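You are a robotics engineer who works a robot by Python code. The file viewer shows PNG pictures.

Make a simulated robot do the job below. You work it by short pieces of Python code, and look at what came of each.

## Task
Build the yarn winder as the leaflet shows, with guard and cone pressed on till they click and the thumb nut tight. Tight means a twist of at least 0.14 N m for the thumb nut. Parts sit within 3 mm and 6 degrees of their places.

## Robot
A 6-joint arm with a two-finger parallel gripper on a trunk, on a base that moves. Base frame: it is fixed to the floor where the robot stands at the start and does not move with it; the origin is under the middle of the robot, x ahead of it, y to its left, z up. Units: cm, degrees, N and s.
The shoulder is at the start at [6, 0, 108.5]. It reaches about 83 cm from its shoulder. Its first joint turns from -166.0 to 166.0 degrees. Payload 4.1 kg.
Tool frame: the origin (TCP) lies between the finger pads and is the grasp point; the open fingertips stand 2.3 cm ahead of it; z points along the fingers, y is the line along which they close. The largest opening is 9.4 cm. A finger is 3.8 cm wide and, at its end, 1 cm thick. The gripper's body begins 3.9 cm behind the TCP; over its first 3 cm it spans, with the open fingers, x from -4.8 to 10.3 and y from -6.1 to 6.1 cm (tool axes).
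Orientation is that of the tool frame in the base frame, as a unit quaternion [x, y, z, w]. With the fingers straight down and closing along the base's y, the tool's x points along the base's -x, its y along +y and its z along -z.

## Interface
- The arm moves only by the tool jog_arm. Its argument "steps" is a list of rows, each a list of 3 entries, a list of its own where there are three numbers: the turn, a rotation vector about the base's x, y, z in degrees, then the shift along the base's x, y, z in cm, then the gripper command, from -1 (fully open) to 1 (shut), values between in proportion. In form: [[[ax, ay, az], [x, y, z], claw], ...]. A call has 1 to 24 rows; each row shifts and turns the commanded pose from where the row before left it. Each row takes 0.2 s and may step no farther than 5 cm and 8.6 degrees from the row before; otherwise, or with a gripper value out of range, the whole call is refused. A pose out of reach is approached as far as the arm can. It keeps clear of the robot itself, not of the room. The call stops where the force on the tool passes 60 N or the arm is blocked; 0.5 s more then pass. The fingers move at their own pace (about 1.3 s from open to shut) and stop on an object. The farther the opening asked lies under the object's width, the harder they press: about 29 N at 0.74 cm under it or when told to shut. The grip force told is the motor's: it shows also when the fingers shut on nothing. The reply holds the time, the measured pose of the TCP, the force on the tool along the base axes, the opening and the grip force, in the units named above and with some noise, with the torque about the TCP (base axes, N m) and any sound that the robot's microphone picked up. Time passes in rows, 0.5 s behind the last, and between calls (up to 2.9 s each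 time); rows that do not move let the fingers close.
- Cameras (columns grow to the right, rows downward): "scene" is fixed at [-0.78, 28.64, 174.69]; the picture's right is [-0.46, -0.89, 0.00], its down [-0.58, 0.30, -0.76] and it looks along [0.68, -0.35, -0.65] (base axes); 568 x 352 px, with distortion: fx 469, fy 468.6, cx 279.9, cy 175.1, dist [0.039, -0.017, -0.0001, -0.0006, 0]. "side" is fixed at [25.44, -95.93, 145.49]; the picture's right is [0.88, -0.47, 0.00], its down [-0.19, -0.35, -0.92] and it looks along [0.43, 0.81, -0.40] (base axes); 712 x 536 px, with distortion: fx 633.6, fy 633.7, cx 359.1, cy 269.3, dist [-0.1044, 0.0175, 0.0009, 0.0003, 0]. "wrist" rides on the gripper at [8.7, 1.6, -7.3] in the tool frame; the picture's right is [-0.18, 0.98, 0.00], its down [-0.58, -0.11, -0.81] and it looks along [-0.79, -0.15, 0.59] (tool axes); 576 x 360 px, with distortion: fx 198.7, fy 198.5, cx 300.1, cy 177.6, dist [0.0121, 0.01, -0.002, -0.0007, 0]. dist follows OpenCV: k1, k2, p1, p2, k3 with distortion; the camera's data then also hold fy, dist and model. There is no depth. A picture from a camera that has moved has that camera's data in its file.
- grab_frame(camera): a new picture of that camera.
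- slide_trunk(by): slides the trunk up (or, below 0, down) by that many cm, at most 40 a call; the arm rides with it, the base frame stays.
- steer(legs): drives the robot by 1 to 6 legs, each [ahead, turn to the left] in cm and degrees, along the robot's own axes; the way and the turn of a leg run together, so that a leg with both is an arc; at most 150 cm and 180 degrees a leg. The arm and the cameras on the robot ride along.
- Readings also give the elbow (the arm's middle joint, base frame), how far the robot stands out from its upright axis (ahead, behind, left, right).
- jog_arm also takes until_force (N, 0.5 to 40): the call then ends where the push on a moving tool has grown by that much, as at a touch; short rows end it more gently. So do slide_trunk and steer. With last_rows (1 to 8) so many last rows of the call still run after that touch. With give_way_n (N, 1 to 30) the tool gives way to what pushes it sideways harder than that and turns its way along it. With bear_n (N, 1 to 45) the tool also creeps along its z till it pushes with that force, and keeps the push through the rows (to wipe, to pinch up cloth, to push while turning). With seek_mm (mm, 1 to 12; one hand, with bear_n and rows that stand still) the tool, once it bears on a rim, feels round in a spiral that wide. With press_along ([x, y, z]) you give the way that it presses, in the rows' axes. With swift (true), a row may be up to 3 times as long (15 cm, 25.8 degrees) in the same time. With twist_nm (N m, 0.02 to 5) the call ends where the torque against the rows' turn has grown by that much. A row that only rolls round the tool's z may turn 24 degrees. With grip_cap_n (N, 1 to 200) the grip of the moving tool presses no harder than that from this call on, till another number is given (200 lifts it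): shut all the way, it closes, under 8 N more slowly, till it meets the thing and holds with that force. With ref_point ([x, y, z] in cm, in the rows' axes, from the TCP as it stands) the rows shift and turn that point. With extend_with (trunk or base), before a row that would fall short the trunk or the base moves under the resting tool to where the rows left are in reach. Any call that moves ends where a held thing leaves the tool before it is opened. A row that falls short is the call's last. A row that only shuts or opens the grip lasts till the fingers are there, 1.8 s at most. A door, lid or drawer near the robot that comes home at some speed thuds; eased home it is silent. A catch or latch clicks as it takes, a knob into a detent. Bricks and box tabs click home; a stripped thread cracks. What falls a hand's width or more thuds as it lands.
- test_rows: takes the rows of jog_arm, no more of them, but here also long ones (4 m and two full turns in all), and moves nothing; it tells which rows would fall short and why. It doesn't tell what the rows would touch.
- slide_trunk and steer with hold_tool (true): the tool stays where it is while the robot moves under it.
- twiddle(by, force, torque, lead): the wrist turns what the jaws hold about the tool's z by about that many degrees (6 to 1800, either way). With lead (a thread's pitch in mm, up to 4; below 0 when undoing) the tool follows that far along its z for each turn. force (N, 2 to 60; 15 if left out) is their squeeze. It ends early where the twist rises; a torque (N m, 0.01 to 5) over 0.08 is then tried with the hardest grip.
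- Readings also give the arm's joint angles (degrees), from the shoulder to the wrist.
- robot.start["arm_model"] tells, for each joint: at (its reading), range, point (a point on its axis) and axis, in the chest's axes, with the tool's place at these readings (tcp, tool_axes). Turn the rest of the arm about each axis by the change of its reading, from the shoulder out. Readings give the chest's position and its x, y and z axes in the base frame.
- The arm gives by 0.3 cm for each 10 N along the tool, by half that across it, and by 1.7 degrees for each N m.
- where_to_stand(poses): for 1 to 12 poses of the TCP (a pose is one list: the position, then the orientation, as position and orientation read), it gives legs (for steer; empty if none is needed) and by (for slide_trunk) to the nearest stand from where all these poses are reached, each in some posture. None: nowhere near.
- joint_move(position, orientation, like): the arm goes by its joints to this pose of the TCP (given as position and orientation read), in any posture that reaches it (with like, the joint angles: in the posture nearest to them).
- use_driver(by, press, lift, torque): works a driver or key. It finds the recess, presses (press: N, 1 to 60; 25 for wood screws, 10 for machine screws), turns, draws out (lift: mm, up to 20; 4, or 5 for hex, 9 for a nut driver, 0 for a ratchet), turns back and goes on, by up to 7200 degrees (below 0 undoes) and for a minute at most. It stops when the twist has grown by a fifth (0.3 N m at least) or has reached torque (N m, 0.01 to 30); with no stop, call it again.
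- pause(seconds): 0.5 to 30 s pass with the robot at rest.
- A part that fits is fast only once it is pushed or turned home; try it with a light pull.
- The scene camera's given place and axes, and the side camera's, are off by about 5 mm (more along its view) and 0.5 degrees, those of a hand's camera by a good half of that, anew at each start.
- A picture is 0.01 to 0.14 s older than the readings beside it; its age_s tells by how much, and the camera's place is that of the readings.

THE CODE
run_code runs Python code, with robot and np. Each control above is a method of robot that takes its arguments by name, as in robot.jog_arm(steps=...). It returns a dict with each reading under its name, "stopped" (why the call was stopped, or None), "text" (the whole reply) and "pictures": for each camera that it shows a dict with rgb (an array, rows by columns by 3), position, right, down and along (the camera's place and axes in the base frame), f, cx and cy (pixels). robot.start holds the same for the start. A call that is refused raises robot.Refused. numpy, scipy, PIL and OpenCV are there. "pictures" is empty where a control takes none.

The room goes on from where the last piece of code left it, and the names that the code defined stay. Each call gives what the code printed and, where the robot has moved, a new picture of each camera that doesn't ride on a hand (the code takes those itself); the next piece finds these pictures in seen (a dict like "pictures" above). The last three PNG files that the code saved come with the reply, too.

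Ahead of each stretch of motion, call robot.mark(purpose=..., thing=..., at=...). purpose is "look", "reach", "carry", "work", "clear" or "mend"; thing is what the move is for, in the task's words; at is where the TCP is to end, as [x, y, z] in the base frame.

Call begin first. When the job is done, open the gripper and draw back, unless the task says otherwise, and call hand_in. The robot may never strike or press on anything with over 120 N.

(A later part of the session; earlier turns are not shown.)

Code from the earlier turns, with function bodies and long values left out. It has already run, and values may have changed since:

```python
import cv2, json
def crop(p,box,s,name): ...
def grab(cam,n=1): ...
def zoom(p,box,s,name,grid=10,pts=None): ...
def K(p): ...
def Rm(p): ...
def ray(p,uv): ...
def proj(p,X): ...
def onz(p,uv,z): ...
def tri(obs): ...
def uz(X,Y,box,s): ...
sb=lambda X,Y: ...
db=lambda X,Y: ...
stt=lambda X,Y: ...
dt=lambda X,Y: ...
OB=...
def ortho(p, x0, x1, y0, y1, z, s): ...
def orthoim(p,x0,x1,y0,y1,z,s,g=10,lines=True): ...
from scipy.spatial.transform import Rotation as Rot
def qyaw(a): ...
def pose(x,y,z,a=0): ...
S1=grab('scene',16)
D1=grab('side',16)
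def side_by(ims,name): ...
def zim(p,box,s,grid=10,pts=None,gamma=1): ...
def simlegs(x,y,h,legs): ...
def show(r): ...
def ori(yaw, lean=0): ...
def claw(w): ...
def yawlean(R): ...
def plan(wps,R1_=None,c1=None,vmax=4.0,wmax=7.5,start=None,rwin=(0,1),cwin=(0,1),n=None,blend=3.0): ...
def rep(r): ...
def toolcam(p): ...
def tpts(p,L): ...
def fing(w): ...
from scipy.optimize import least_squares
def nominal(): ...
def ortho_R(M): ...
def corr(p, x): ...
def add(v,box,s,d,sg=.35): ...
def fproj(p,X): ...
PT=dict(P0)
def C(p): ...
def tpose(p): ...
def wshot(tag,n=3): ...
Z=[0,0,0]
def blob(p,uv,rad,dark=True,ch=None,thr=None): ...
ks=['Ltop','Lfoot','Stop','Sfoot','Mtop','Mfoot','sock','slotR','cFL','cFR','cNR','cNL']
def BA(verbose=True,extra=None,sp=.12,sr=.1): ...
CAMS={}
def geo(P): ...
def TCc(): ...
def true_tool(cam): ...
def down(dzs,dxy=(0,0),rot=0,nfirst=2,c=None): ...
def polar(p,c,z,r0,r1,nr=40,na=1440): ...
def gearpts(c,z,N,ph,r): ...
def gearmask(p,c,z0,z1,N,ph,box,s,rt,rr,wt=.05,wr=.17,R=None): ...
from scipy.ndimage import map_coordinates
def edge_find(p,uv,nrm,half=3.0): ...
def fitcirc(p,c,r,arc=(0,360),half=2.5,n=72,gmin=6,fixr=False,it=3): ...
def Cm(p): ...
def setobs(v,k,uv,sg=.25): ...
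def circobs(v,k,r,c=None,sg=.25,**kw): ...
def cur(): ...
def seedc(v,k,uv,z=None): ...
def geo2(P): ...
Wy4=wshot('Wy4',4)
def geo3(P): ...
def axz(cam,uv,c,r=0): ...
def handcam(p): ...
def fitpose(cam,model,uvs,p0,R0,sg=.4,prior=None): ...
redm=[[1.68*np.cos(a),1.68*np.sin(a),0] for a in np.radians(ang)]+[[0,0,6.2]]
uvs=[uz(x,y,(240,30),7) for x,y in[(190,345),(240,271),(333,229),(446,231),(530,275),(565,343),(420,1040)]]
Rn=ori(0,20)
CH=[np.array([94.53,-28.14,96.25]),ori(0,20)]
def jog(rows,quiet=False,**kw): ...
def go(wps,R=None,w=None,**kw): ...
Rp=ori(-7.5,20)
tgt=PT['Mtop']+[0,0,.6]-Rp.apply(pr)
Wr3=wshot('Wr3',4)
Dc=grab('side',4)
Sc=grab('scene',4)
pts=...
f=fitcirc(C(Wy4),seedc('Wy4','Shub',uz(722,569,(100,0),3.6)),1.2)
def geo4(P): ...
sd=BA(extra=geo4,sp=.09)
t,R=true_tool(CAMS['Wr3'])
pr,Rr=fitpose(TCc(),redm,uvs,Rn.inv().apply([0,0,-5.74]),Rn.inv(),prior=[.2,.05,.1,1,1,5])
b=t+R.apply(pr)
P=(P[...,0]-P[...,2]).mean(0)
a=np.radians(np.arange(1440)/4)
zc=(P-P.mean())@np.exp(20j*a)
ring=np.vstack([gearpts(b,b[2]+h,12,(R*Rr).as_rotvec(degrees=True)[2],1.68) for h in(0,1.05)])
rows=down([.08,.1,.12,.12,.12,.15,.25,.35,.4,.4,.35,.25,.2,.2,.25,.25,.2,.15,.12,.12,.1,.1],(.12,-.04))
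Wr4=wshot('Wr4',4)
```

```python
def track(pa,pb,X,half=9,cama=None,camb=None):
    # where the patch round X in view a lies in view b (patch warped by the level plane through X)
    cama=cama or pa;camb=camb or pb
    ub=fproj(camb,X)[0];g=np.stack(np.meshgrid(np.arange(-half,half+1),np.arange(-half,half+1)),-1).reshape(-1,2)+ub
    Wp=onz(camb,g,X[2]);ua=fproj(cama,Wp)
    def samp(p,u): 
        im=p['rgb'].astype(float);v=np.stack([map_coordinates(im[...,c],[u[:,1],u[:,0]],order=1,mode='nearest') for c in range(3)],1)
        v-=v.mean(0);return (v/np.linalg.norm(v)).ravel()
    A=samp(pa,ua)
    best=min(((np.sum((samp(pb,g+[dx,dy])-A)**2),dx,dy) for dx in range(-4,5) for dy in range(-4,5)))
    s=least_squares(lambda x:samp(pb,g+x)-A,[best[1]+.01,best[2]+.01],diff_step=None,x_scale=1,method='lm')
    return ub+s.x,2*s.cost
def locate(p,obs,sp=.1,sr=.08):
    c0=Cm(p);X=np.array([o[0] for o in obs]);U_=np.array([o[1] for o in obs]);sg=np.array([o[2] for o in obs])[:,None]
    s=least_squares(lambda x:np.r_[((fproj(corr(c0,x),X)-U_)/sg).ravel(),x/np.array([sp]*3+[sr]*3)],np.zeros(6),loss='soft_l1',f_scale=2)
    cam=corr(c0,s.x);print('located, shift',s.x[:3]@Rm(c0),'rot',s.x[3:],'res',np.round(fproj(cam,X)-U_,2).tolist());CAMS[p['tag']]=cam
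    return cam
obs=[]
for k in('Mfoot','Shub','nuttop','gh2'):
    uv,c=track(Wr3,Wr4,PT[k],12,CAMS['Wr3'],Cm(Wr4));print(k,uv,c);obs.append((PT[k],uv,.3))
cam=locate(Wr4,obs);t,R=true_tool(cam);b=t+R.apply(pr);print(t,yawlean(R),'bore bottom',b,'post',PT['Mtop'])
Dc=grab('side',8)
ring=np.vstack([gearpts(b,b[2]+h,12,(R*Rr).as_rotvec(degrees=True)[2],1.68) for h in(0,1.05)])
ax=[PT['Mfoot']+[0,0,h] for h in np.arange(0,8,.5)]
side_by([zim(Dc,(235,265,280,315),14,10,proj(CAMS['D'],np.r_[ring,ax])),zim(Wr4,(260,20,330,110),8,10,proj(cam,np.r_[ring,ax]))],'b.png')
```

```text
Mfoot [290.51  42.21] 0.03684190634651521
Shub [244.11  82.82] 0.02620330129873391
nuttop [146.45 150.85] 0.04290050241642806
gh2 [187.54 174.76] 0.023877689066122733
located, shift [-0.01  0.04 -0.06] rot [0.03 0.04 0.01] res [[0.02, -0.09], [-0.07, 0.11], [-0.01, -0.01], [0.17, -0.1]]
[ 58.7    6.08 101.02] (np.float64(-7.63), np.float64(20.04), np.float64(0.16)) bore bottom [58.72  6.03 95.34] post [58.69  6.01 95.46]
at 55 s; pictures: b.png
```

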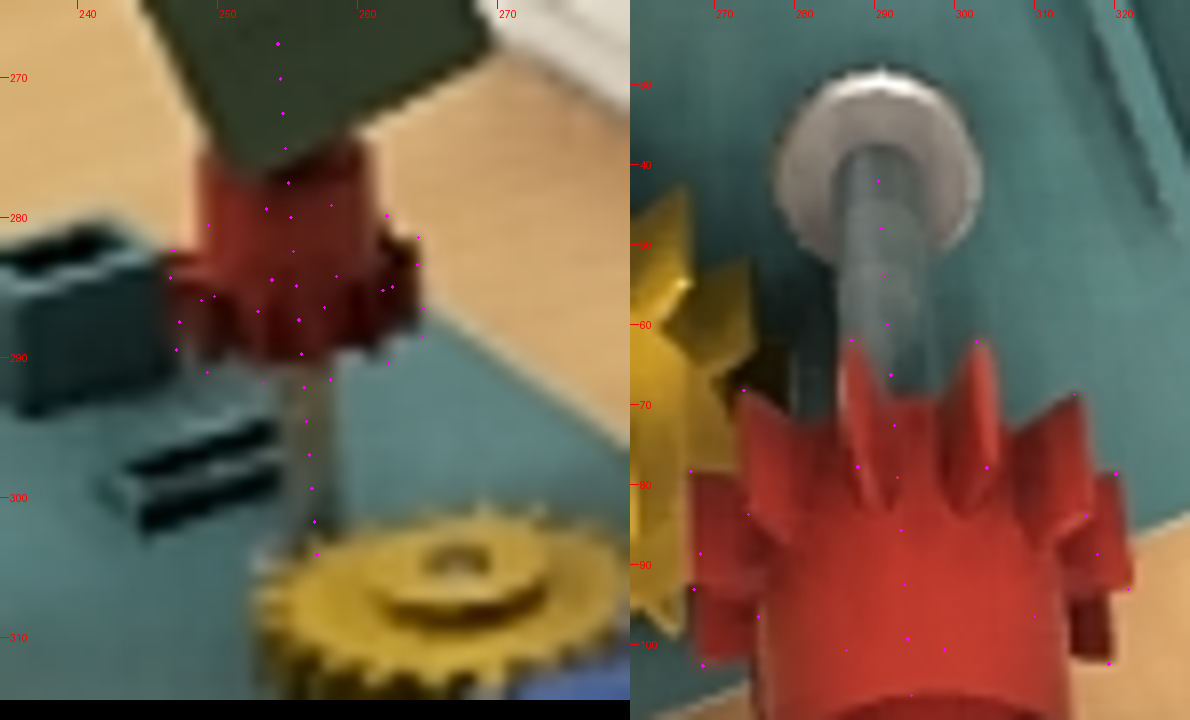

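```python
rows=down([.03,.08,.12,.15,.2,.3,.35,.35,.3,.25,.2,.25,.25,.25,.2,.15,.12,.12,.1,.1],(.03,-.06))
print(sum(x[1][2] for x in rows))
r=jog(rows,until_force=6)
Wr5=wshot('Wr5',4)
zim(Wr5,(60,0,460,220),3.6,20,None,.9).save('a.png')
```

```text
-3.87
time: 56.5 | position: [58.77, 5.97, 101.04] | wrist_force: [-0.4, -0.2, -1.0] | wrist_torque: [-0.04, -0.03, 0.0] | grip_width: 1.7 | grip_force: 29.0 | joint angles: [-44.5, 20.9, 0.0, 108.6, -25.6, 43.2, 77.7] | joints allow a turn about the tool's z of: [90.0, -250.0] | stopped in row 5: the force on the tool changed by as much as was asked; the commanded pose now lies on the row's line, as far along as the tool got | yaw,lean,roll (np.float64(-7.69), np.float64(20.08), np.float64(0.04))
   aim [ 58.79   5.97 101.07] [-7.5 20.   0. ] measured [ 58.72   6.04 101.07]
Wr5 tcp by camera data [ 58.68   6.1  101.09] [-7.65 20.05  0.11]
at 56 s; pictures: scene, side, a.png
```

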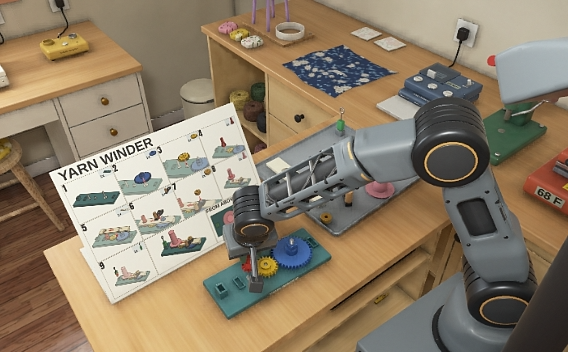

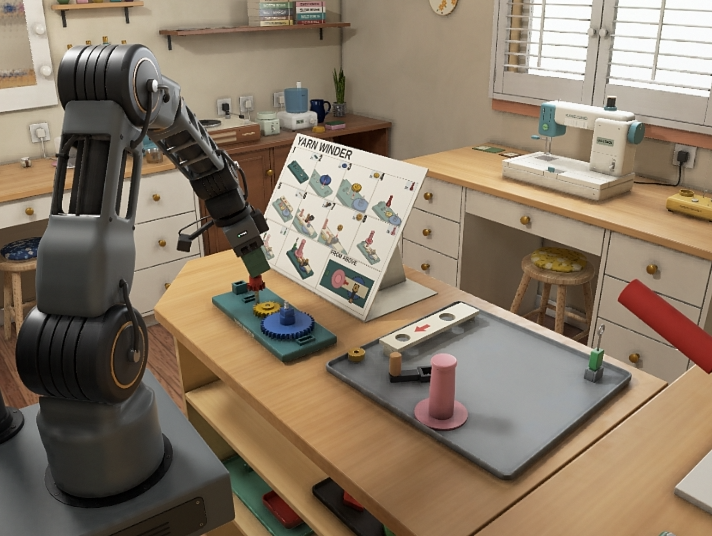

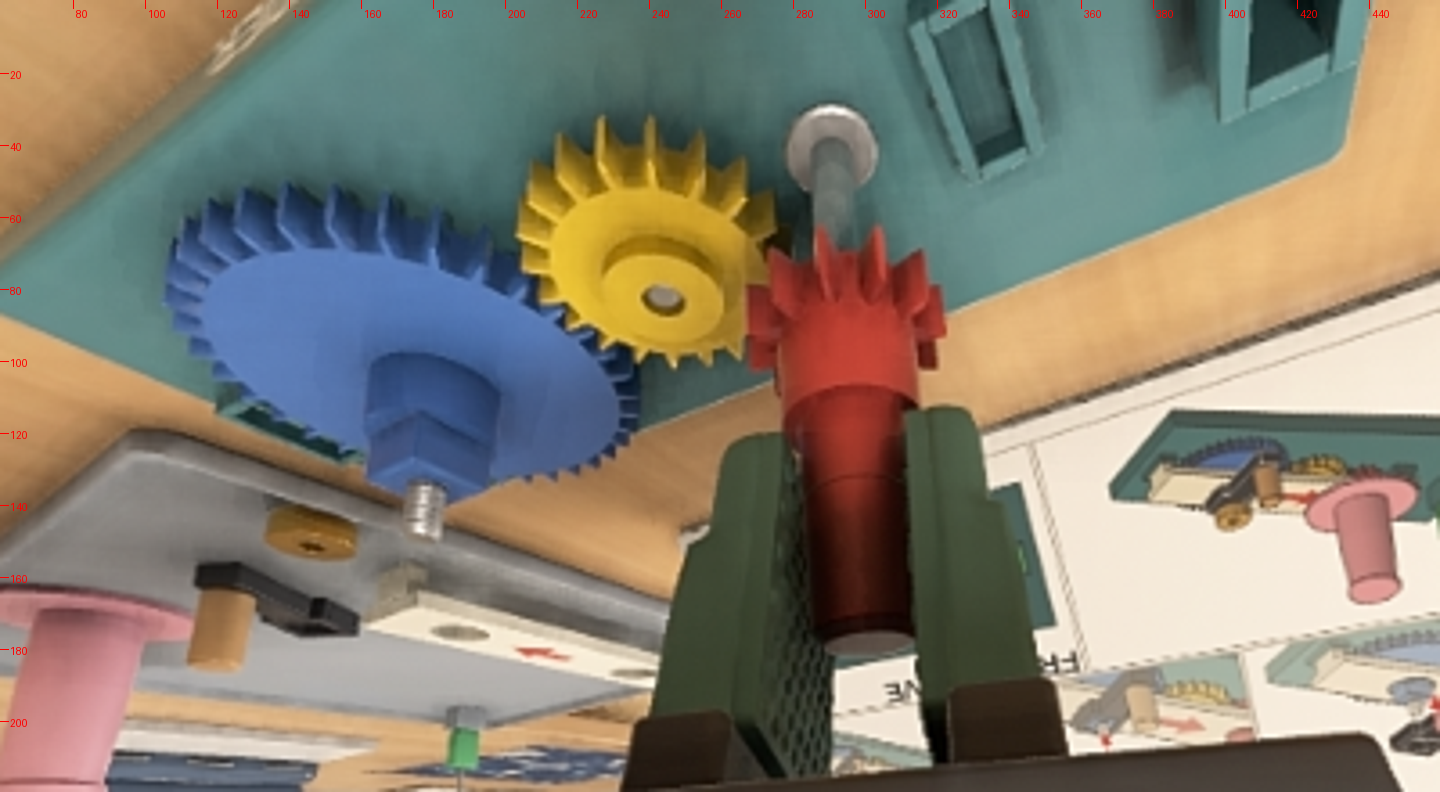

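```python
r=jog([[Z,Z,1.0]]*4,bear_n=8,seek_mm=2,press_along=[0,0,-1])
Wr6=wshot('Wr6',4)
zim(Wr6,(60,0,460,220),3.6,20,None,.9).save('a.png')
```

```text
time: 63.6 | position: [58.66, 5.9, 97.71] | wrist_force: [0.7, 2.7, 0.1] | mean force: [-0.09, -1.35, 4.76] | wrist_torque: [0.05, -0.02, 0.02] | grip_width: 1.7 | grip_force: 29.0 | joint angles: [-44.5, 23.8, 0.0, 111.1, -29.0, 37.4, 81.9] | joints allow a turn about the tool's z of: [90.0, -250.0] | the tool went since the first touch: [-0.05, -0.12, 0.07] | stopped in row 4: it sank and bears again, or is held from two sides; the commanded pose is now the measured one | yaw,lean,roll (np.float64(-7.43), np.float64(20.61), np.float64(-0.76))
   aim [58.79  5.97 97.73] [-7.5 20.   0. ] measured [58.71  5.97 97.73]
Wr6 tcp by camera data [58.76  6.04 97.75] [-7.3  20.52 -0.89]
at 64 s; pictures: scene, side, a.png
```

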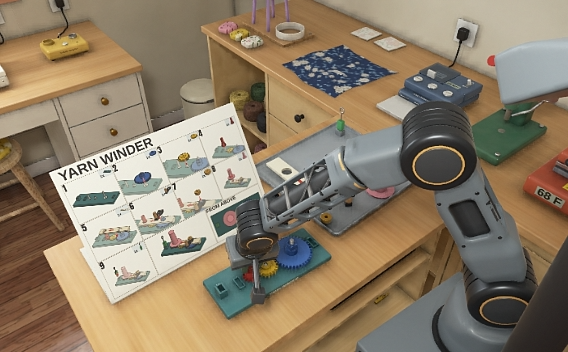

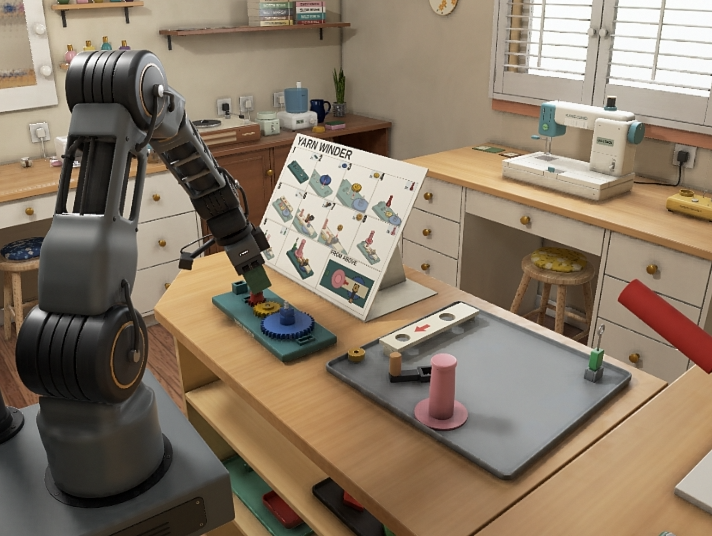

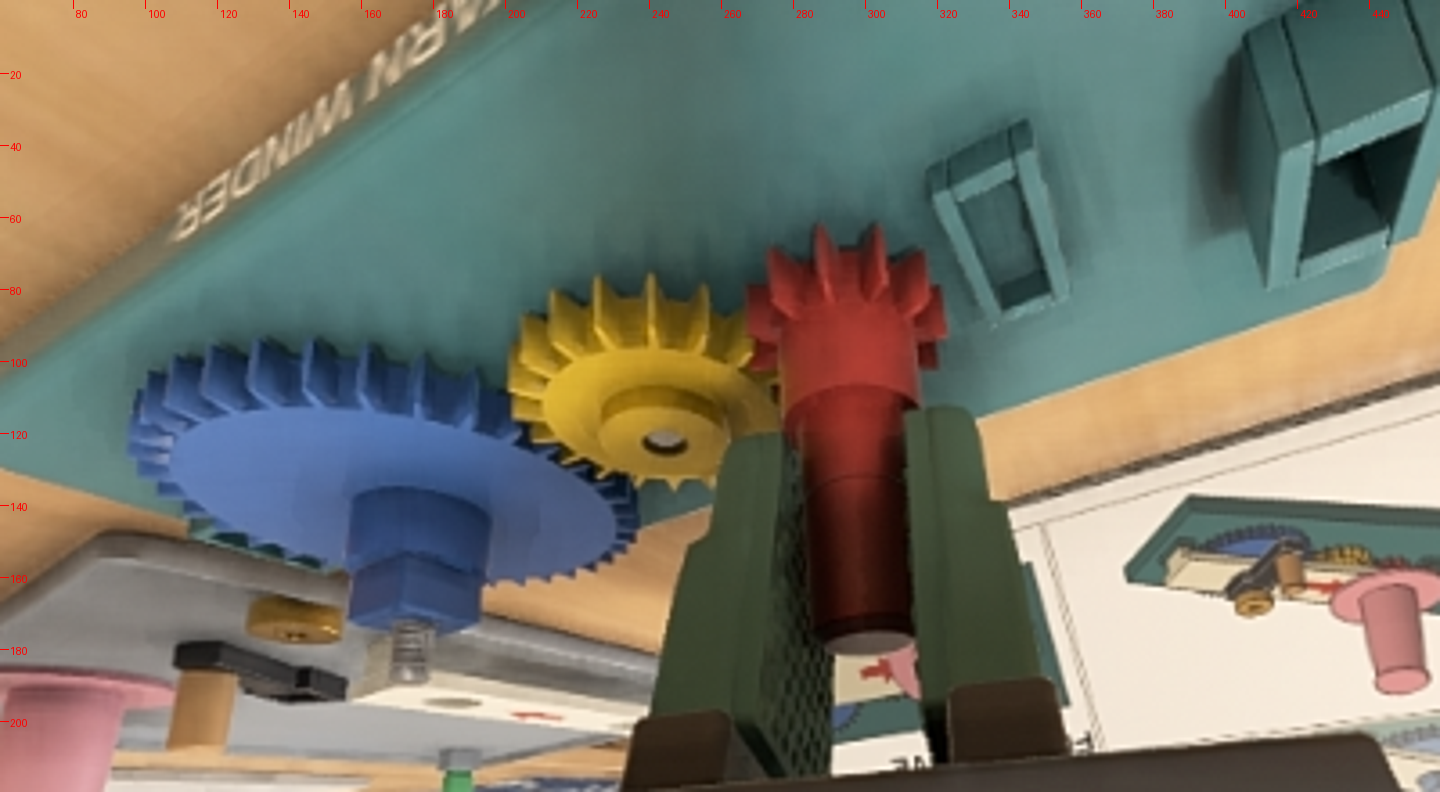

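```python
def shift2d(pa,pb,uv,half=6):
    g=np.stack(np.meshgrid(np.arange(-half,half+1),np.arange(-half,half+1)),-1).reshape(-1,2)+np.array(uv,float)
    def samp(p,u):
        im=cv2.GaussianBlur(p['rgb'].astype(np.float32),(0,0),.7);v=np.stack([map_coordinates(im[...,c],[u[:,1],u[:,0]],order=1,mode='nearest') for c in range(3)],1).astype(float)
        v-=v.mean(0);return (v/np.linalg.norm(v)).ravel()
    A=samp(pa,g)
    best=min(((np.sum((samp(pb,g+[dx,dy])-A)**2),dx,dy) for dx in range(-3,4) for dy in range(-3,4)))
    from scipy.optimize import minimize
    s=minimize(lambda x:np.sum((samp(pb,g+x)-A)**2),[best[1]+.1,best[2]+.1],method='Nelder-Mead',options=dict(xatol=.01,initial_simplex=np.array([best[1:]])+[[0,0],[.4,0],[0,.4]]))
    return s.x,s.fun
def basecheck():
    Dn=grab('side',6);Sn=grab('scene',6)
    for k in('cNL','cNR','cFR','cFL','sock','lf4'):
        print(k,'side',*shift2d(D1,Dn,OB[k][1]),'scene',*shift2d(S1,Sn,OB[k][0]))
    return Dn,Sn
Dn,Sn=basecheck()
u=PT['gh2']-PT['gh1'];print(np.linalg.norm(u),np.degrees(np.arctan2(u[1],u[0])),[ (k,PT[k]) for k in('g1','g2','g3','g4','gh1','gh2','slotR')])
zim(Wr6,(300,0,470,110),8,10,None,.9).save('a.png')
```

```text
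cNL side [ 0.03 -0.  ] 0.0031842157824926113 scene [0.05 0.02] 0.0026476891896873227
cNR side [ 0.01 -0.1 ] 0.005374011378961601 scene [ 0.01 -0.12] 0.010642697256360668
cFR side [-0.02  0.03] 0.014798872390254545 scene [1.25 1.66] 0.3214996025297445
cFL side [ 5.35 -5.55] 1.2803447204082459 scene [-0.01 -0.01] 0.0006145331969221905
sock side [-0.87  0.29] 0.07174142900462122 scene [ 0.03 -0.02] 0.0056170810197229675
lf4 side [9.58 2.88] 0.8022825716416765 scene [ 0.   -0.01] 0.00010317924937046825
11.018205682259996 -167.6149324448468 [('g1', array([ 91.59, -13.26,  92.91])), ('g2', array([ 92.37, -17.68,  93.13])), ('g3', array([ 72.32, -22.08,  93.09])), ('g4', array([ 71.35, -17.79,  93.  ])), ('gh1', array([ 85.8 , -16.85,  93.09])), ('gh2', array([ 75.04, -19.21,  93.05])), ('slotR', array([ 61.11, -10.72,  92.34]))]
at 64 s; pictures: a.png
```

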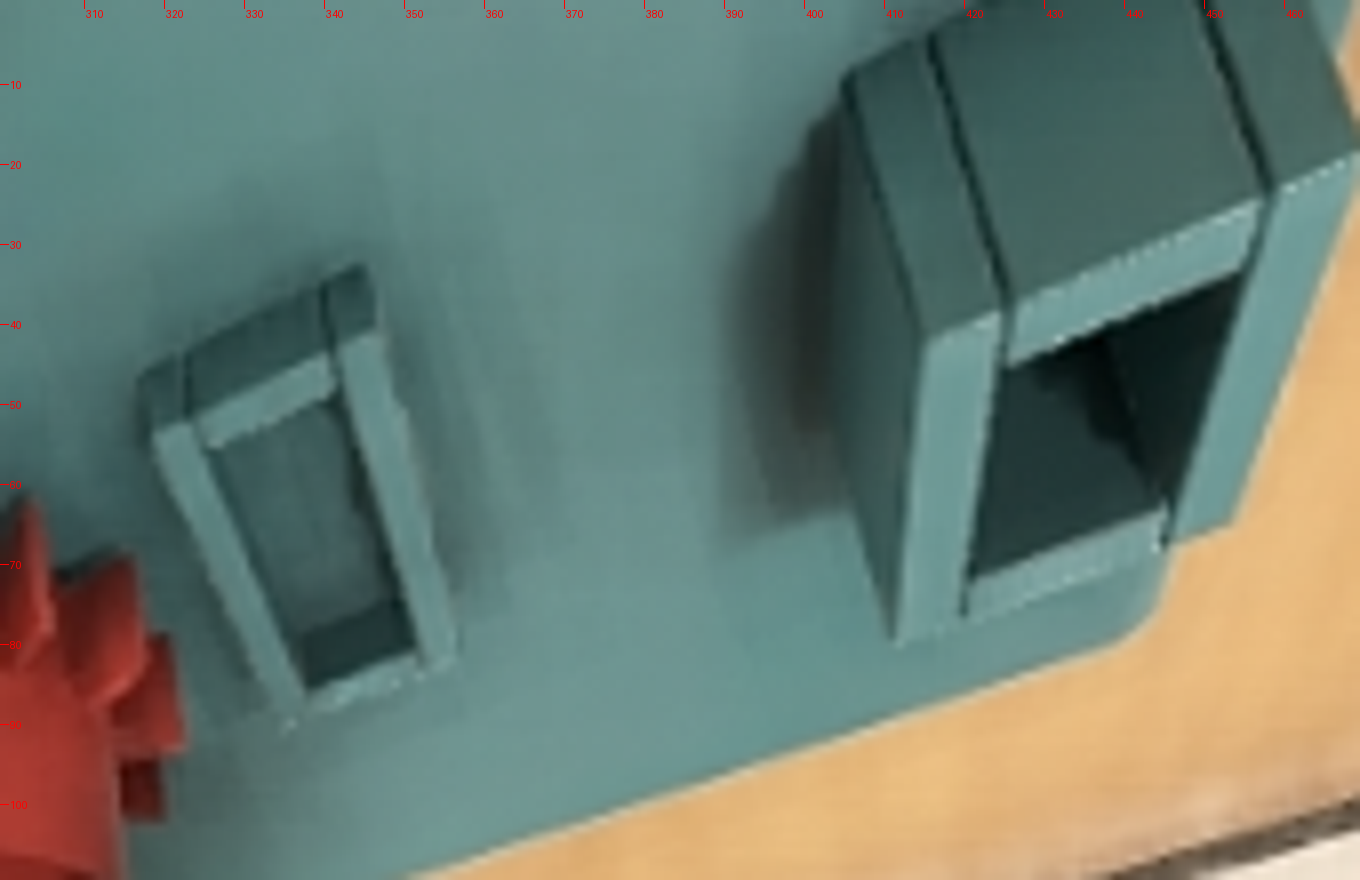

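```python
CH[0],CH[1]=cur()
gu=(PT['gh2']-PT['gh1']);gu[2]=0;gu/=np.linalg.norm(gu);gc=PT['gh1']+4*gu;gyaw=np.degrees(np.arctan2(-gu[1],-gu[0]));print(gc,gyaw)
robot.mark(purpose='clear',thing='red spindle',at=[58.7,6.0,103])
r=jog([[Z,Z,claw(3.6)]],quiet=True)
robot.mark(purpose='reach',thing='guard',at=[float(gc[0]),float(gc[1]),94.55])
p=CH[0]
rows=go([[p[0],p[1],105],[69,-13,105],[gc[0],gc[1],103.5],[gc[0],gc[1],99]],ori(gyaw),6.6,vmax=4,rwin=(.2,.85),cwin=(.25,.6),blend=4)+down([.5,.3,.15],c=claw(6.6))
print(len(rows));r=jog(rows)
Wg=wshot('Wg',4)
zim(Wg,(100,0,500,240),3.6,20,proj(Cm(Wg),[PT[k] for k in('gh1','gh2','g1','g2','g3','g4')]),1).save('a.png')
```

```text
[ 81.89 -17.7   93.09] 12.38506755515321
18
time: 68.6 | position: [81.94, -17.92, 98.16] | wrist_force: [-0.3, -0.3, 1.2] | wrist_torque: [0.02, -0.04, -0.03] | grip_width: 6.58 | grip_force: 0.1 | joint angles: [-1.7, 44.6, 0.0, 72.7, -0.3, 62.8, -2.5] | joints allow a turn about the tool's z of: [170.0, -170.0] | yaw,lean,roll (np.float64(12.17), np.float64(-0.14), np.float64(0.22))
   aim [ 81.89 -17.7   98.05] [12.39  0.   -0.  ] measured [ 81.9  -17.86  98.22]
Wg tcp by camera data [ 81.87 -17.81  98.27] [12.21 -0.06  0.09]
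at 69 s; pictures: scene, side, a.png
```

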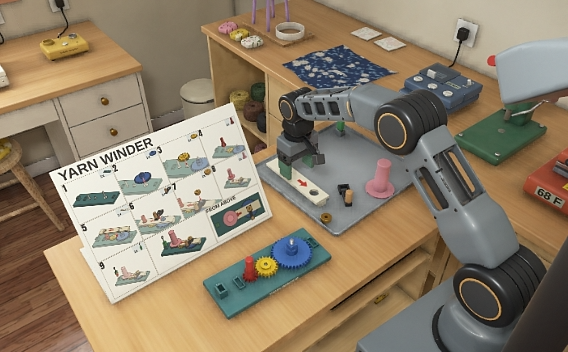

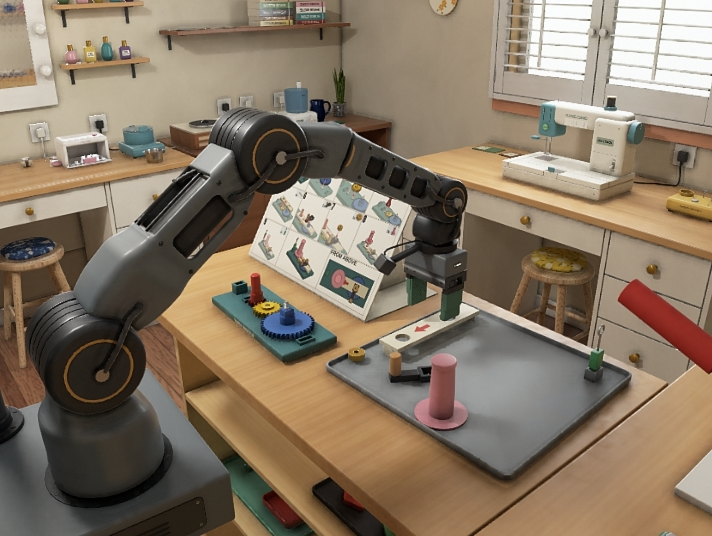

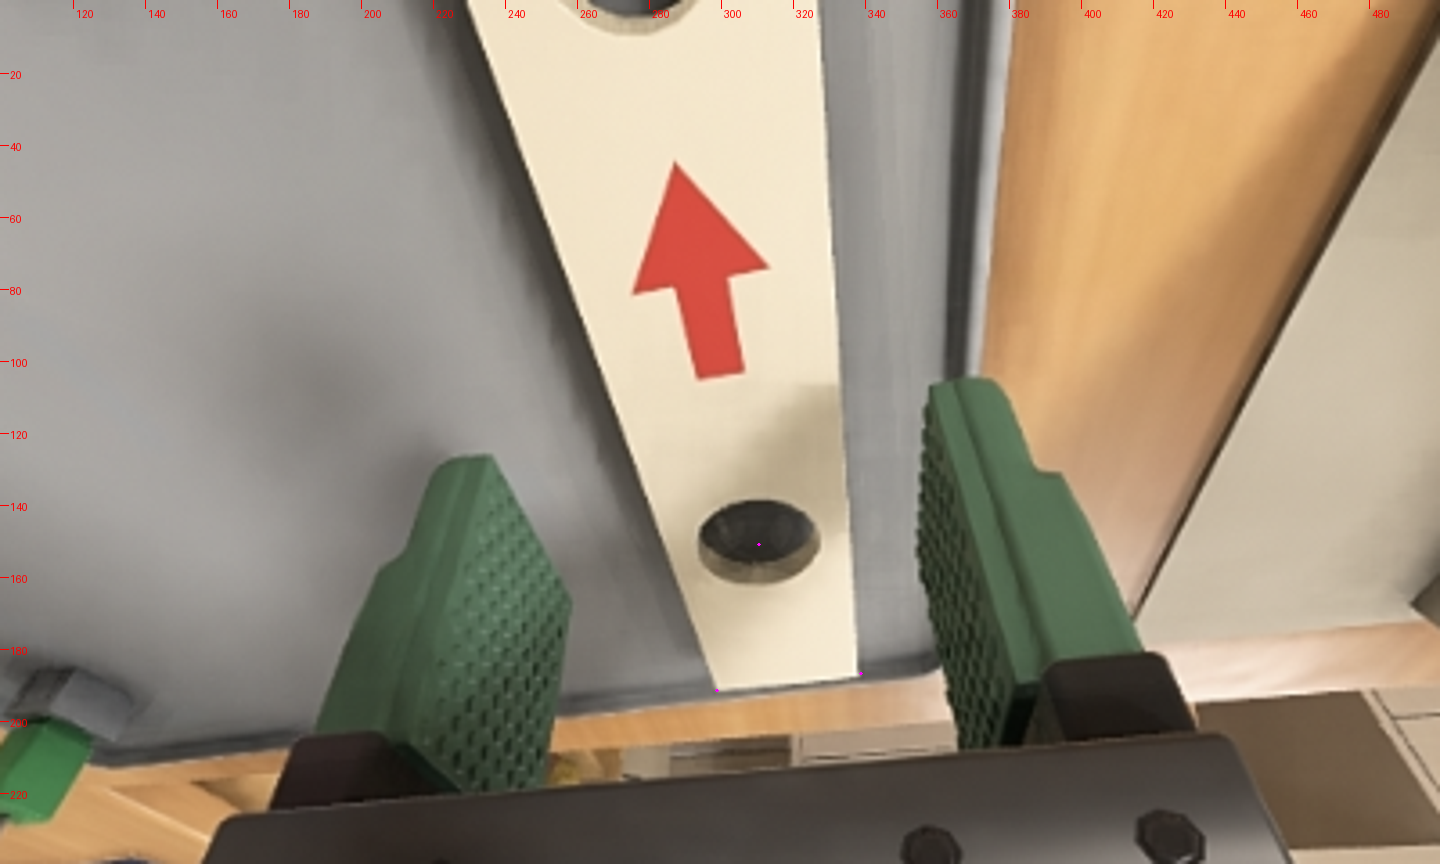

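```python
def line_pts(cam,A,B,n=30,half=2.5,gmin=8):
    A=np.array(A,float);B=np.array(B,float);X=A+np.linspace(0,1,n)[:,None]*(B-A)
    uv=fproj(cam,X);d=fproj(cam,X+.01*(B-A)/np.linalg.norm(B-A))-uv;nr=np.c_[d[:,1],-d[:,0]];nr/=np.linalg.norm(nr,axis=1)[:,None]
    q,g,ok=edge_find(cam,uv,nr,half);ok&=(g>gmin)&(uv[:,1]>3)&(uv[:,0]>3)&(uv[:,0]<572)
    return q[ok]
cam=Cm(Wg);gv=np.array([-gu[1],gu[0],0]);zg=93.07;g0=np.r_[PT['gh1'][:2],zg]
allp=[]
for s in(1,-1):
    q=line_pts(cam,g0-5.5*gu+s*2.2*gv,g0+9*gu+s*2.2*gv,40,4);allp.append(q);X=onz(cam,q,zg)-g0
    print(s,np.polyfit(X@gu,X@gv,1))
f=fitcirc(cam,g0,1.47);print(f['c'],f['r']);print(cur()[0])
rows=go([[gc[0],gc[1]+.05,96.5],[gc[0],gc[1]+.05,94.45]],ori(gyaw+.1),5.8,vmax=1.1,rwin=(0,.6),cwin=(0,.6))
r=jog(rows+[[Z,Z,claw(5.8)],[Z,Z,1.0]])
Wg2=wshot('Wg2',4)
zim(Wg2,(100,0,500,240),3.6,20,None,1).save('a.png')
```

```text
1 [0.   2.24]
-1 [ 0.   -2.16]
[ 85.86 -16.87  93.07] 1.473607712929584
[ 81.9  -17.86  98.22]
time: 71.2 | position: [81.87, -17.72, 94.4] | wrist_force: [-1.3, 0.8, -0.4] | mean force: [0.07, -0.06, -0.04] | wrist_torque: [0.01, -0.07, -0.03] | grip_width: 4.32 | grip_force: 28.8 | joint angles: [-1.8, 47.8, 0.0, 74.0, -0.3, 58.4, -2.3] | joints allow a turn about the tool's z of: [170.0, -170.0] | yaw,lean,roll (np.float64(12.17), np.float64(-0.25), np.float64(0.2))
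   aim [ 81.89 -17.65  94.45] [12.49  0.   -0.  ] measured [ 81.83 -17.69  94.37]
Wg2 tcp by camera data [ 81.78 -17.65  94.35] [12.16 -0.17  0.13]
at 71 s; pictures: scene, side, a.png
```

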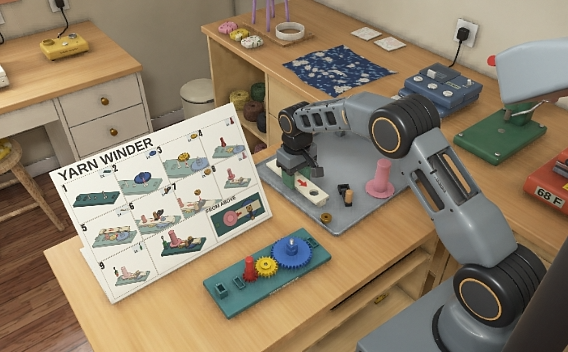

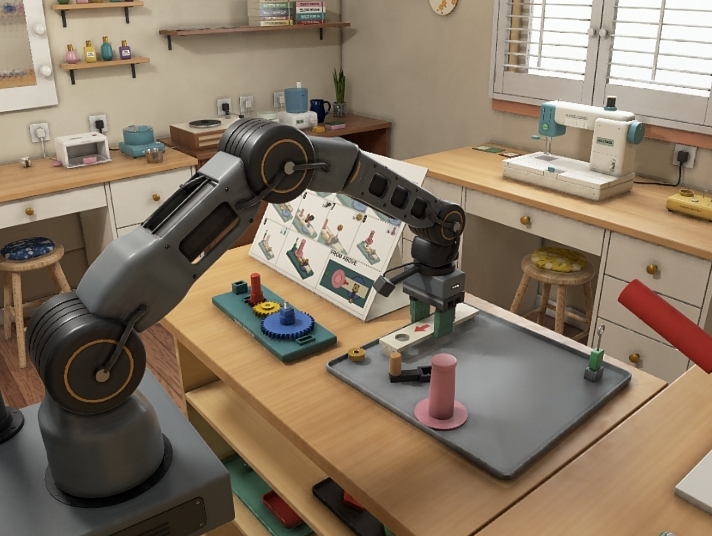

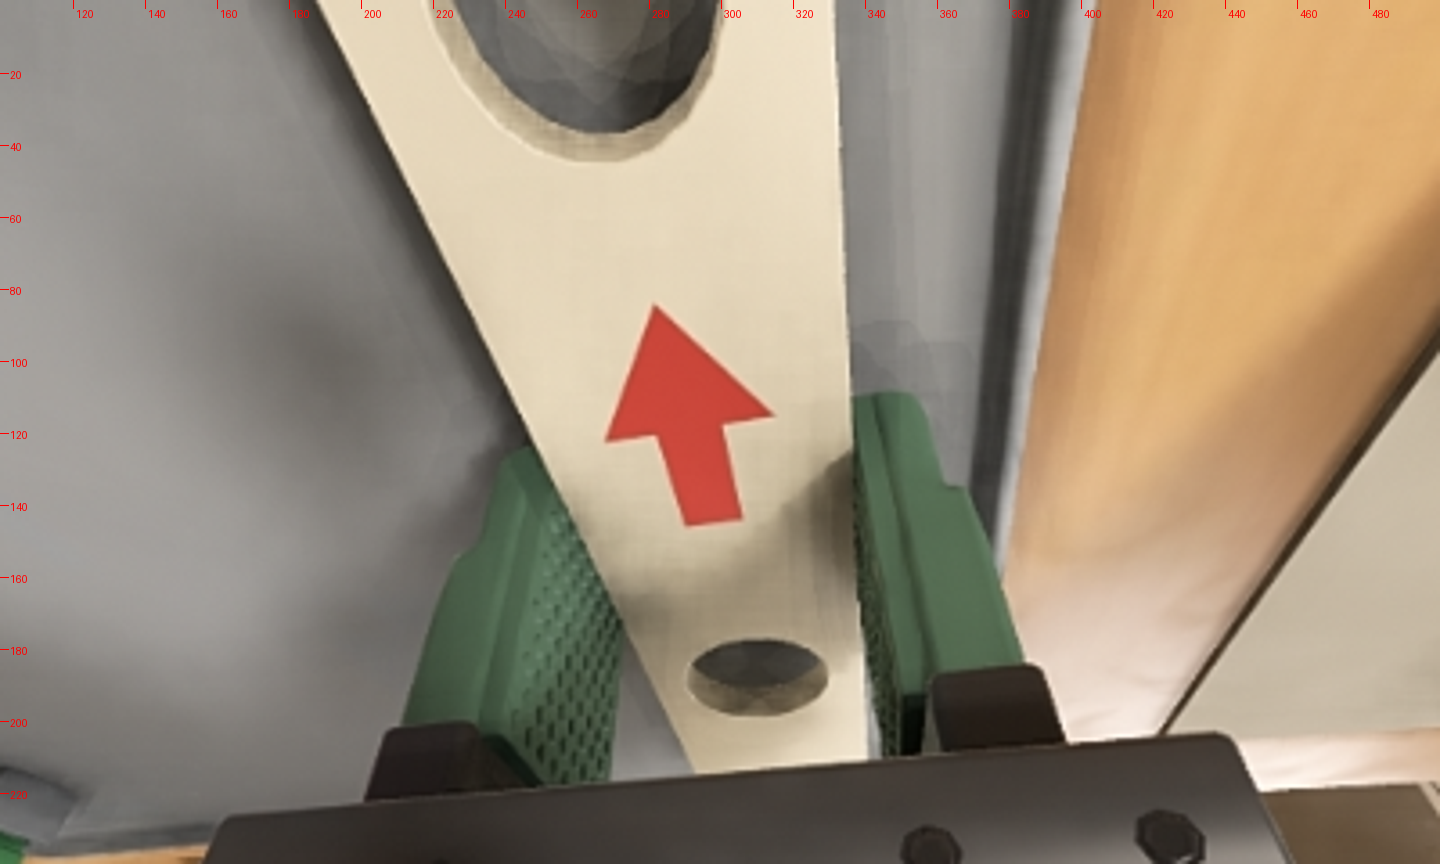

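```python
def fit_edges(cam,segs,p0,R0,prior,halfs=(4,2,1.5),gmin=8,ret=False):
    # segs: list of (points, tangents) in the model frame
    M=np.vstack([s[0] for s in segs]);Tn=np.vstack([s[1] for s in segs]);x=np.r_[p0,0,0,0]
    for half in halfs:
        R=Rot.from_rotvec(x[3:],degrees=True)*R0;X=x[:3]+R.apply(M);uv=fproj(cam,X);d=fproj(cam,X+.01*R.apply(Tn))-uv
        nr=np.c_[d[:,1],-d[:,0]];nr/=np.linalg.norm(nr,axis=1)[:,None]
        q,g,ok=edge_find(cam,uv,nr,half);ok&=(g>gmin)&(uv[:,1]>2)&(uv[:,0]>2)&(uv[:,0]<cam['rgb'].shape[1]-3)
        def f(x):
            R=Rot.from_rotvec(x[3:],degrees=True)*R0
            return np.r_[((fproj(cam,x[:3]+R.apply(M))-q)*nr).sum(1)[ok]/.4,(x-np.r_[p0,0,0,0])/np.array(prior)]
        s=least_squares(f,x,loss='cauchy',f_scale=1.5);x=s.x
    print('fit',x.round(3).tolist(),'sd',np.sqrt(np.diag(np.linalg.inv(s.jac.T@s.jac))),'n',ok.sum(),'med px',np.median(np.abs(s.fun))*.4)
    return x[:3],Rot.from_rotvec(x[3:],degrees=True)*R0,q[ok]
def Lseg(A,B,n=20):
    A=np.array(A,float);B=np.array(B,float);return A+np.linspace(0,1,n)[:,None]*(B-A),np.tile((B-A)/np.linalg.norm(B-A),(n,1))
def Cseg(c,r,a0=0,a1=360,n=36):
    a=np.radians(np.linspace(a0,a1,n,endpoint=False));return np.array(c)+r*np.c_[np.cos(a),np.sin(a),0*a],np.c_[-np.sin(a),np.cos(a),0*a]
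gsegs=[Lseg([-3,2.2,0],[10.5,2.2,0],40),Lseg([-3,-2.2,0],[10.5,-2.2,0],40),Cseg([0,0,0],1.473),Cseg([11,0,0],1.28,95,265,30)]
pg,Rg,q=fit_edges(handcam(Wg2),gsegs,[-4.05,0,1.3],Rot.identity(),[.2,.1,.15,1,1,1])
zim(Wg2,(150,0,400,220),4,20,q,1).save('a.png')
bu=PT['Mfoot']-PT['Lfoot'];bu[2]=0;bu/=np.linalg.norm(bu);bv=np.array([bu[1],-bu[0],0]);byaw=np.degrees(np.arctan2(bv[1],bv[0]));print('base yaw',byaw)
Rp=ori(byaw-90)*Rg.inv();tgt=np.r_[PT['Lfoot'][:2],99.6]-Rp.apply(pg);print(tgt,yawlean(Rp))
rows=go([[CH[0][0],CH[0][1],102.5],[68,-13,104.5],[tgt[0],tgt[1],104.5],tgt+[0,0,.9]],Rp,vmax=3.6,rwin=(.15,.85),blend=3.5)+down([.4,.3,.2])
print(len(rows),robot.test_rows(steps=rows)['text'])
```

```text
fit [-4.073, 0.015, 1.276, -0.204, -0.488, -0.157] sd [0.01 0.01 0.01 0.38 0.09 0.04] n 140 med px 0.1210979666057661
base yaw 8.582126262895468
[ 59.73  -0.82 100.91] (np.float64(-81.57), np.float64(-0.49), np.float64(0.2))
Traceback (most recent call last):
  File "code44", line 25, in <module>
    print(len(rows),robot.test_rows(steps=rows)['text'])
                    ~~~~~~~~~~~~~~~^^^^^^^^^^^^
Refused: the rows must be a list of 1 to 24 entries
at 71 s; pictures: a.png
```

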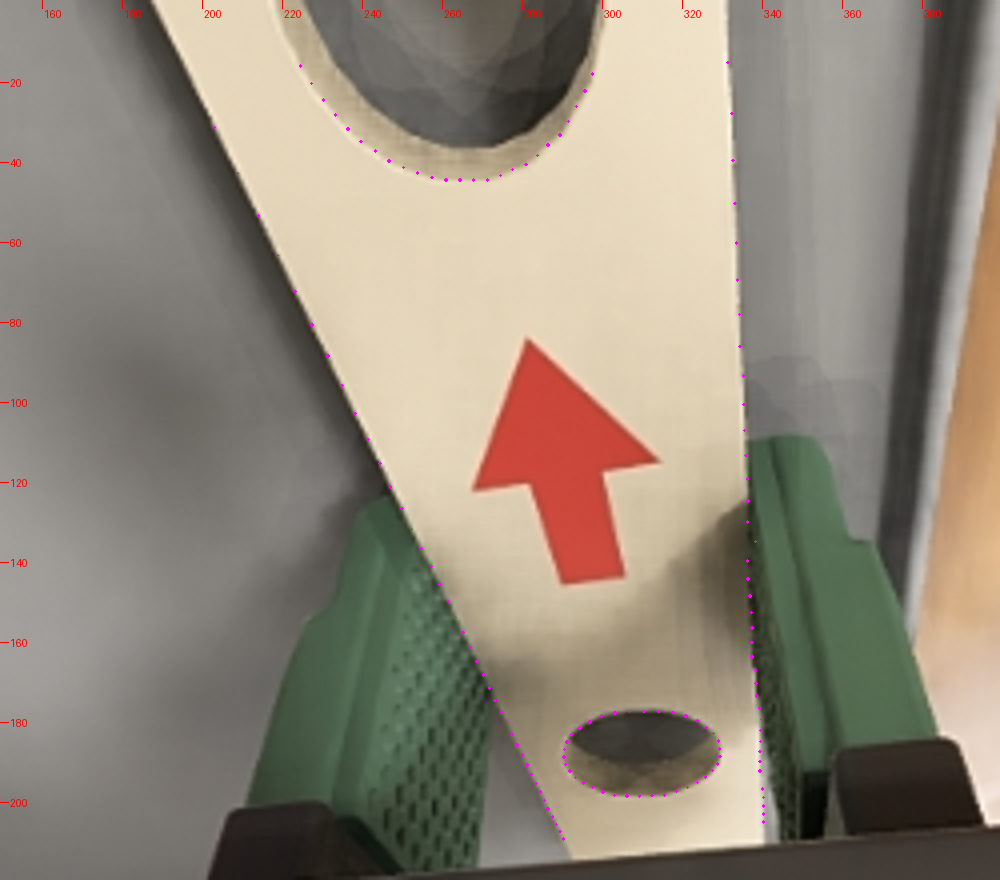

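```python
Rp=ori(byaw-90-.16,-.25);tgt=np.r_[PT['Lfoot'][:2],99.3]-Rp.apply(pg)
rows=go([[CH[0][0],CH[0][1],102.5],[68,-13,104.3],[tgt[0],tgt[1],104.3],tgt+[0,0,.9]],Rp,vmax=3.8,wmax=8.4,rwin=(.12,.9),blend=3.5)+down([.4,.3,.2])
print(len(rows),robot.test_rows(steps=rows)['text'])
# check the lowest points of the guard along the way
p,R=CH[0].copy(),CH[1]
for a,s,c in rows:
    p=p+s;R=Rot.from_rotvec(a,degrees=True)*R
    print(p,round(yawlean(R)[0]),p+R.apply([10.2,0,3.85]),p+R.apply([-10.2,0,3.85]))
```

```text
20 every row is in reach
[ 81.89 -17.65  94.8 ] 12 [ 71.93 -19.86  90.95] [ 91.85 -15.45  90.95]
[ 81.89 -17.65  95.85] 12 [ 71.93 -19.86  92.  ] [ 91.85 -15.45  92.  ]
[ 81.89 -17.65  97.6 ] 11 [ 71.86 -19.52  93.76] [ 91.92 -15.79  93.75]
[ 81.8  -17.62 100.05] 4 [ 71.63 -18.41  96.21] [ 91.97 -16.83  96.2 ]
[ 80.26 -17.11 102.4 ] -4 [ 70.08 -16.41  98.55] [ 90.43 -17.8   98.54]
[ 77.53 -16.19 103.07] -12 [ 67.56 -14.02  99.23] [ 87.49 -18.35  99.2 ]
[ 74.73 -15.25 103.43] -21 [ 65.17 -11.66  99.59] [ 84.27 -18.84  99.56]
[ 71.92 -14.31 103.79] -29 [62.99 -9.37 99.96] [ 80.84 -19.24  99.92]
[ 69.21 -13.14 104.11] -37 [ 61.09  -6.95 100.29] [ 77.32 -19.32 100.24]
[ 66.93 -11.25 104.28] -46 [ 59.8   -3.95 100.46] [ 74.06 -18.53 100.4 ]
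[ 65.18  -8.84 104.3 ] -54 [ 59.18  -0.58 100.48] [ 71.17 -17.08 100.42]
[ 63.5   -6.38 104.3 ] -62 [ 58.76   2.67 100.49] [ 68.24 -15.4  100.41]
[ 61.84  -3.93 104.3 ] -71 [ 58.47   5.71 100.49] [ 65.21 -13.54 100.41]
[ 60.48  -1.93 104.01] -78 [ 58.36   8.07 100.2 ] [ 62.59 -11.89 100.12]
[ 59.78  -0.89 102.89] -81 [58.25  9.21 99.08] [ 61.3  -10.96  98.99]
[ 59.73  -0.82 101.84] -82 [58.23  9.29 98.04] [ 61.22 -10.89  97.95]
[ 59.73  -0.82 101.49] -82 [58.23  9.29 97.69] [ 61.22 -10.89  97.6 ]
[ 59.73  -0.82 101.09] -82 [58.23  9.29 97.29] [ 61.22 -10.89  97.2 ]
[ 59.73  -0.82 100.79] -82 [58.23  9.29 96.99] [ 61.22 -10.89  96.9 ]
[ 59.73  -0.82 100.59] -82 [58.23  9.29 96.79] [ 61.22 -10.89  96.7 ]
at 71 s; pictures: scene, side
```

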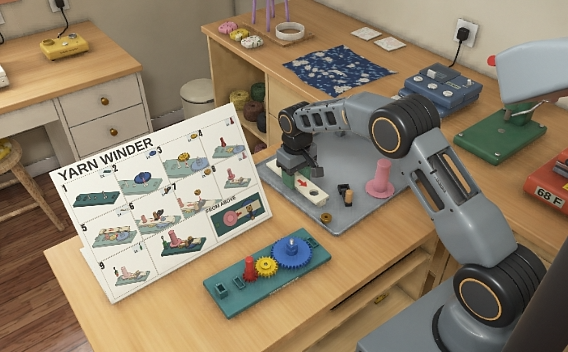

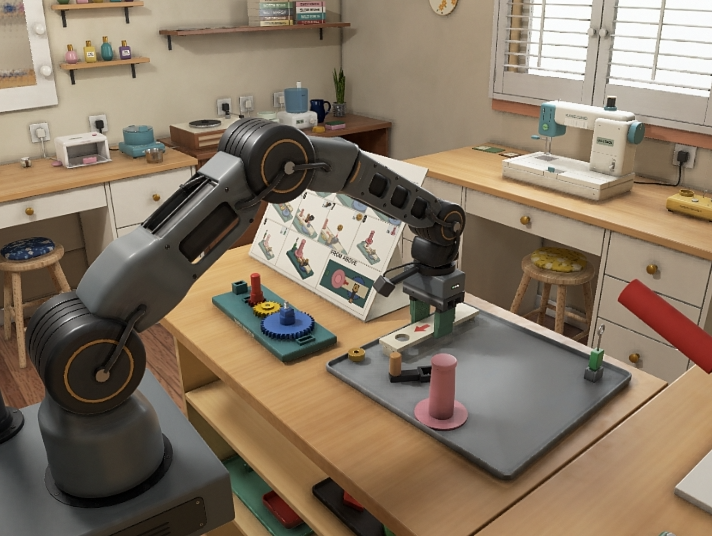

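```python
robot.mark(purpose='carry',thing='guard',at=[float(tgt[0]),float(tgt[1]),95.6])
r=jog(rows)
Wg3=wshot('Wg3',4);Dc=grab('side',4);Sc=grab('scene',4)
PT['redin']=PT['Mfoot']+[0,0,6.2]
zim(Wg3,(100,0,500,240),3.6,20,proj(Cm(Wg3),[PT[k] for k in ks+['redin']]),.9).save('a.png')
side_by([zim(Dc,(215,235,335,355),6,10,proj(C(Dc),[PT[k] for k in ks])),zim(Sc,(205,190,325,310),6,10,proj(C(Sc),[PT[k] for k in ks]))],'b.png')
```

```text
time: 75.7 | position: [59.64, -0.92, 100.45] | wrist_force: [-0.3, 0.5, -1.4] | wrist_torque: [-0.01, -0.02, 0.01] | grip_width: 4.32 | grip_force: 28.7 | joint angles: [-30.4, 19.4, 0.0, 109.8, 0.4, 50.7, 119.6] | joints allow a turn about the tool's z of: [50.0, -290.0] | yaw,lean,roll (np.float64(-81.65), np.float64(-0.32), np.float64(-0.02))
   aim [ 59.73  -0.82 100.59] [-81.58  -0.25   0.  ] measured [ 59.71  -0.87 100.52]
Wg3 tcp by camera data [ 59.78  -0.83 100.59] [-81.6   -0.2   -0.04]
at 76 s; pictures: scene, side, a.png, b.png
```

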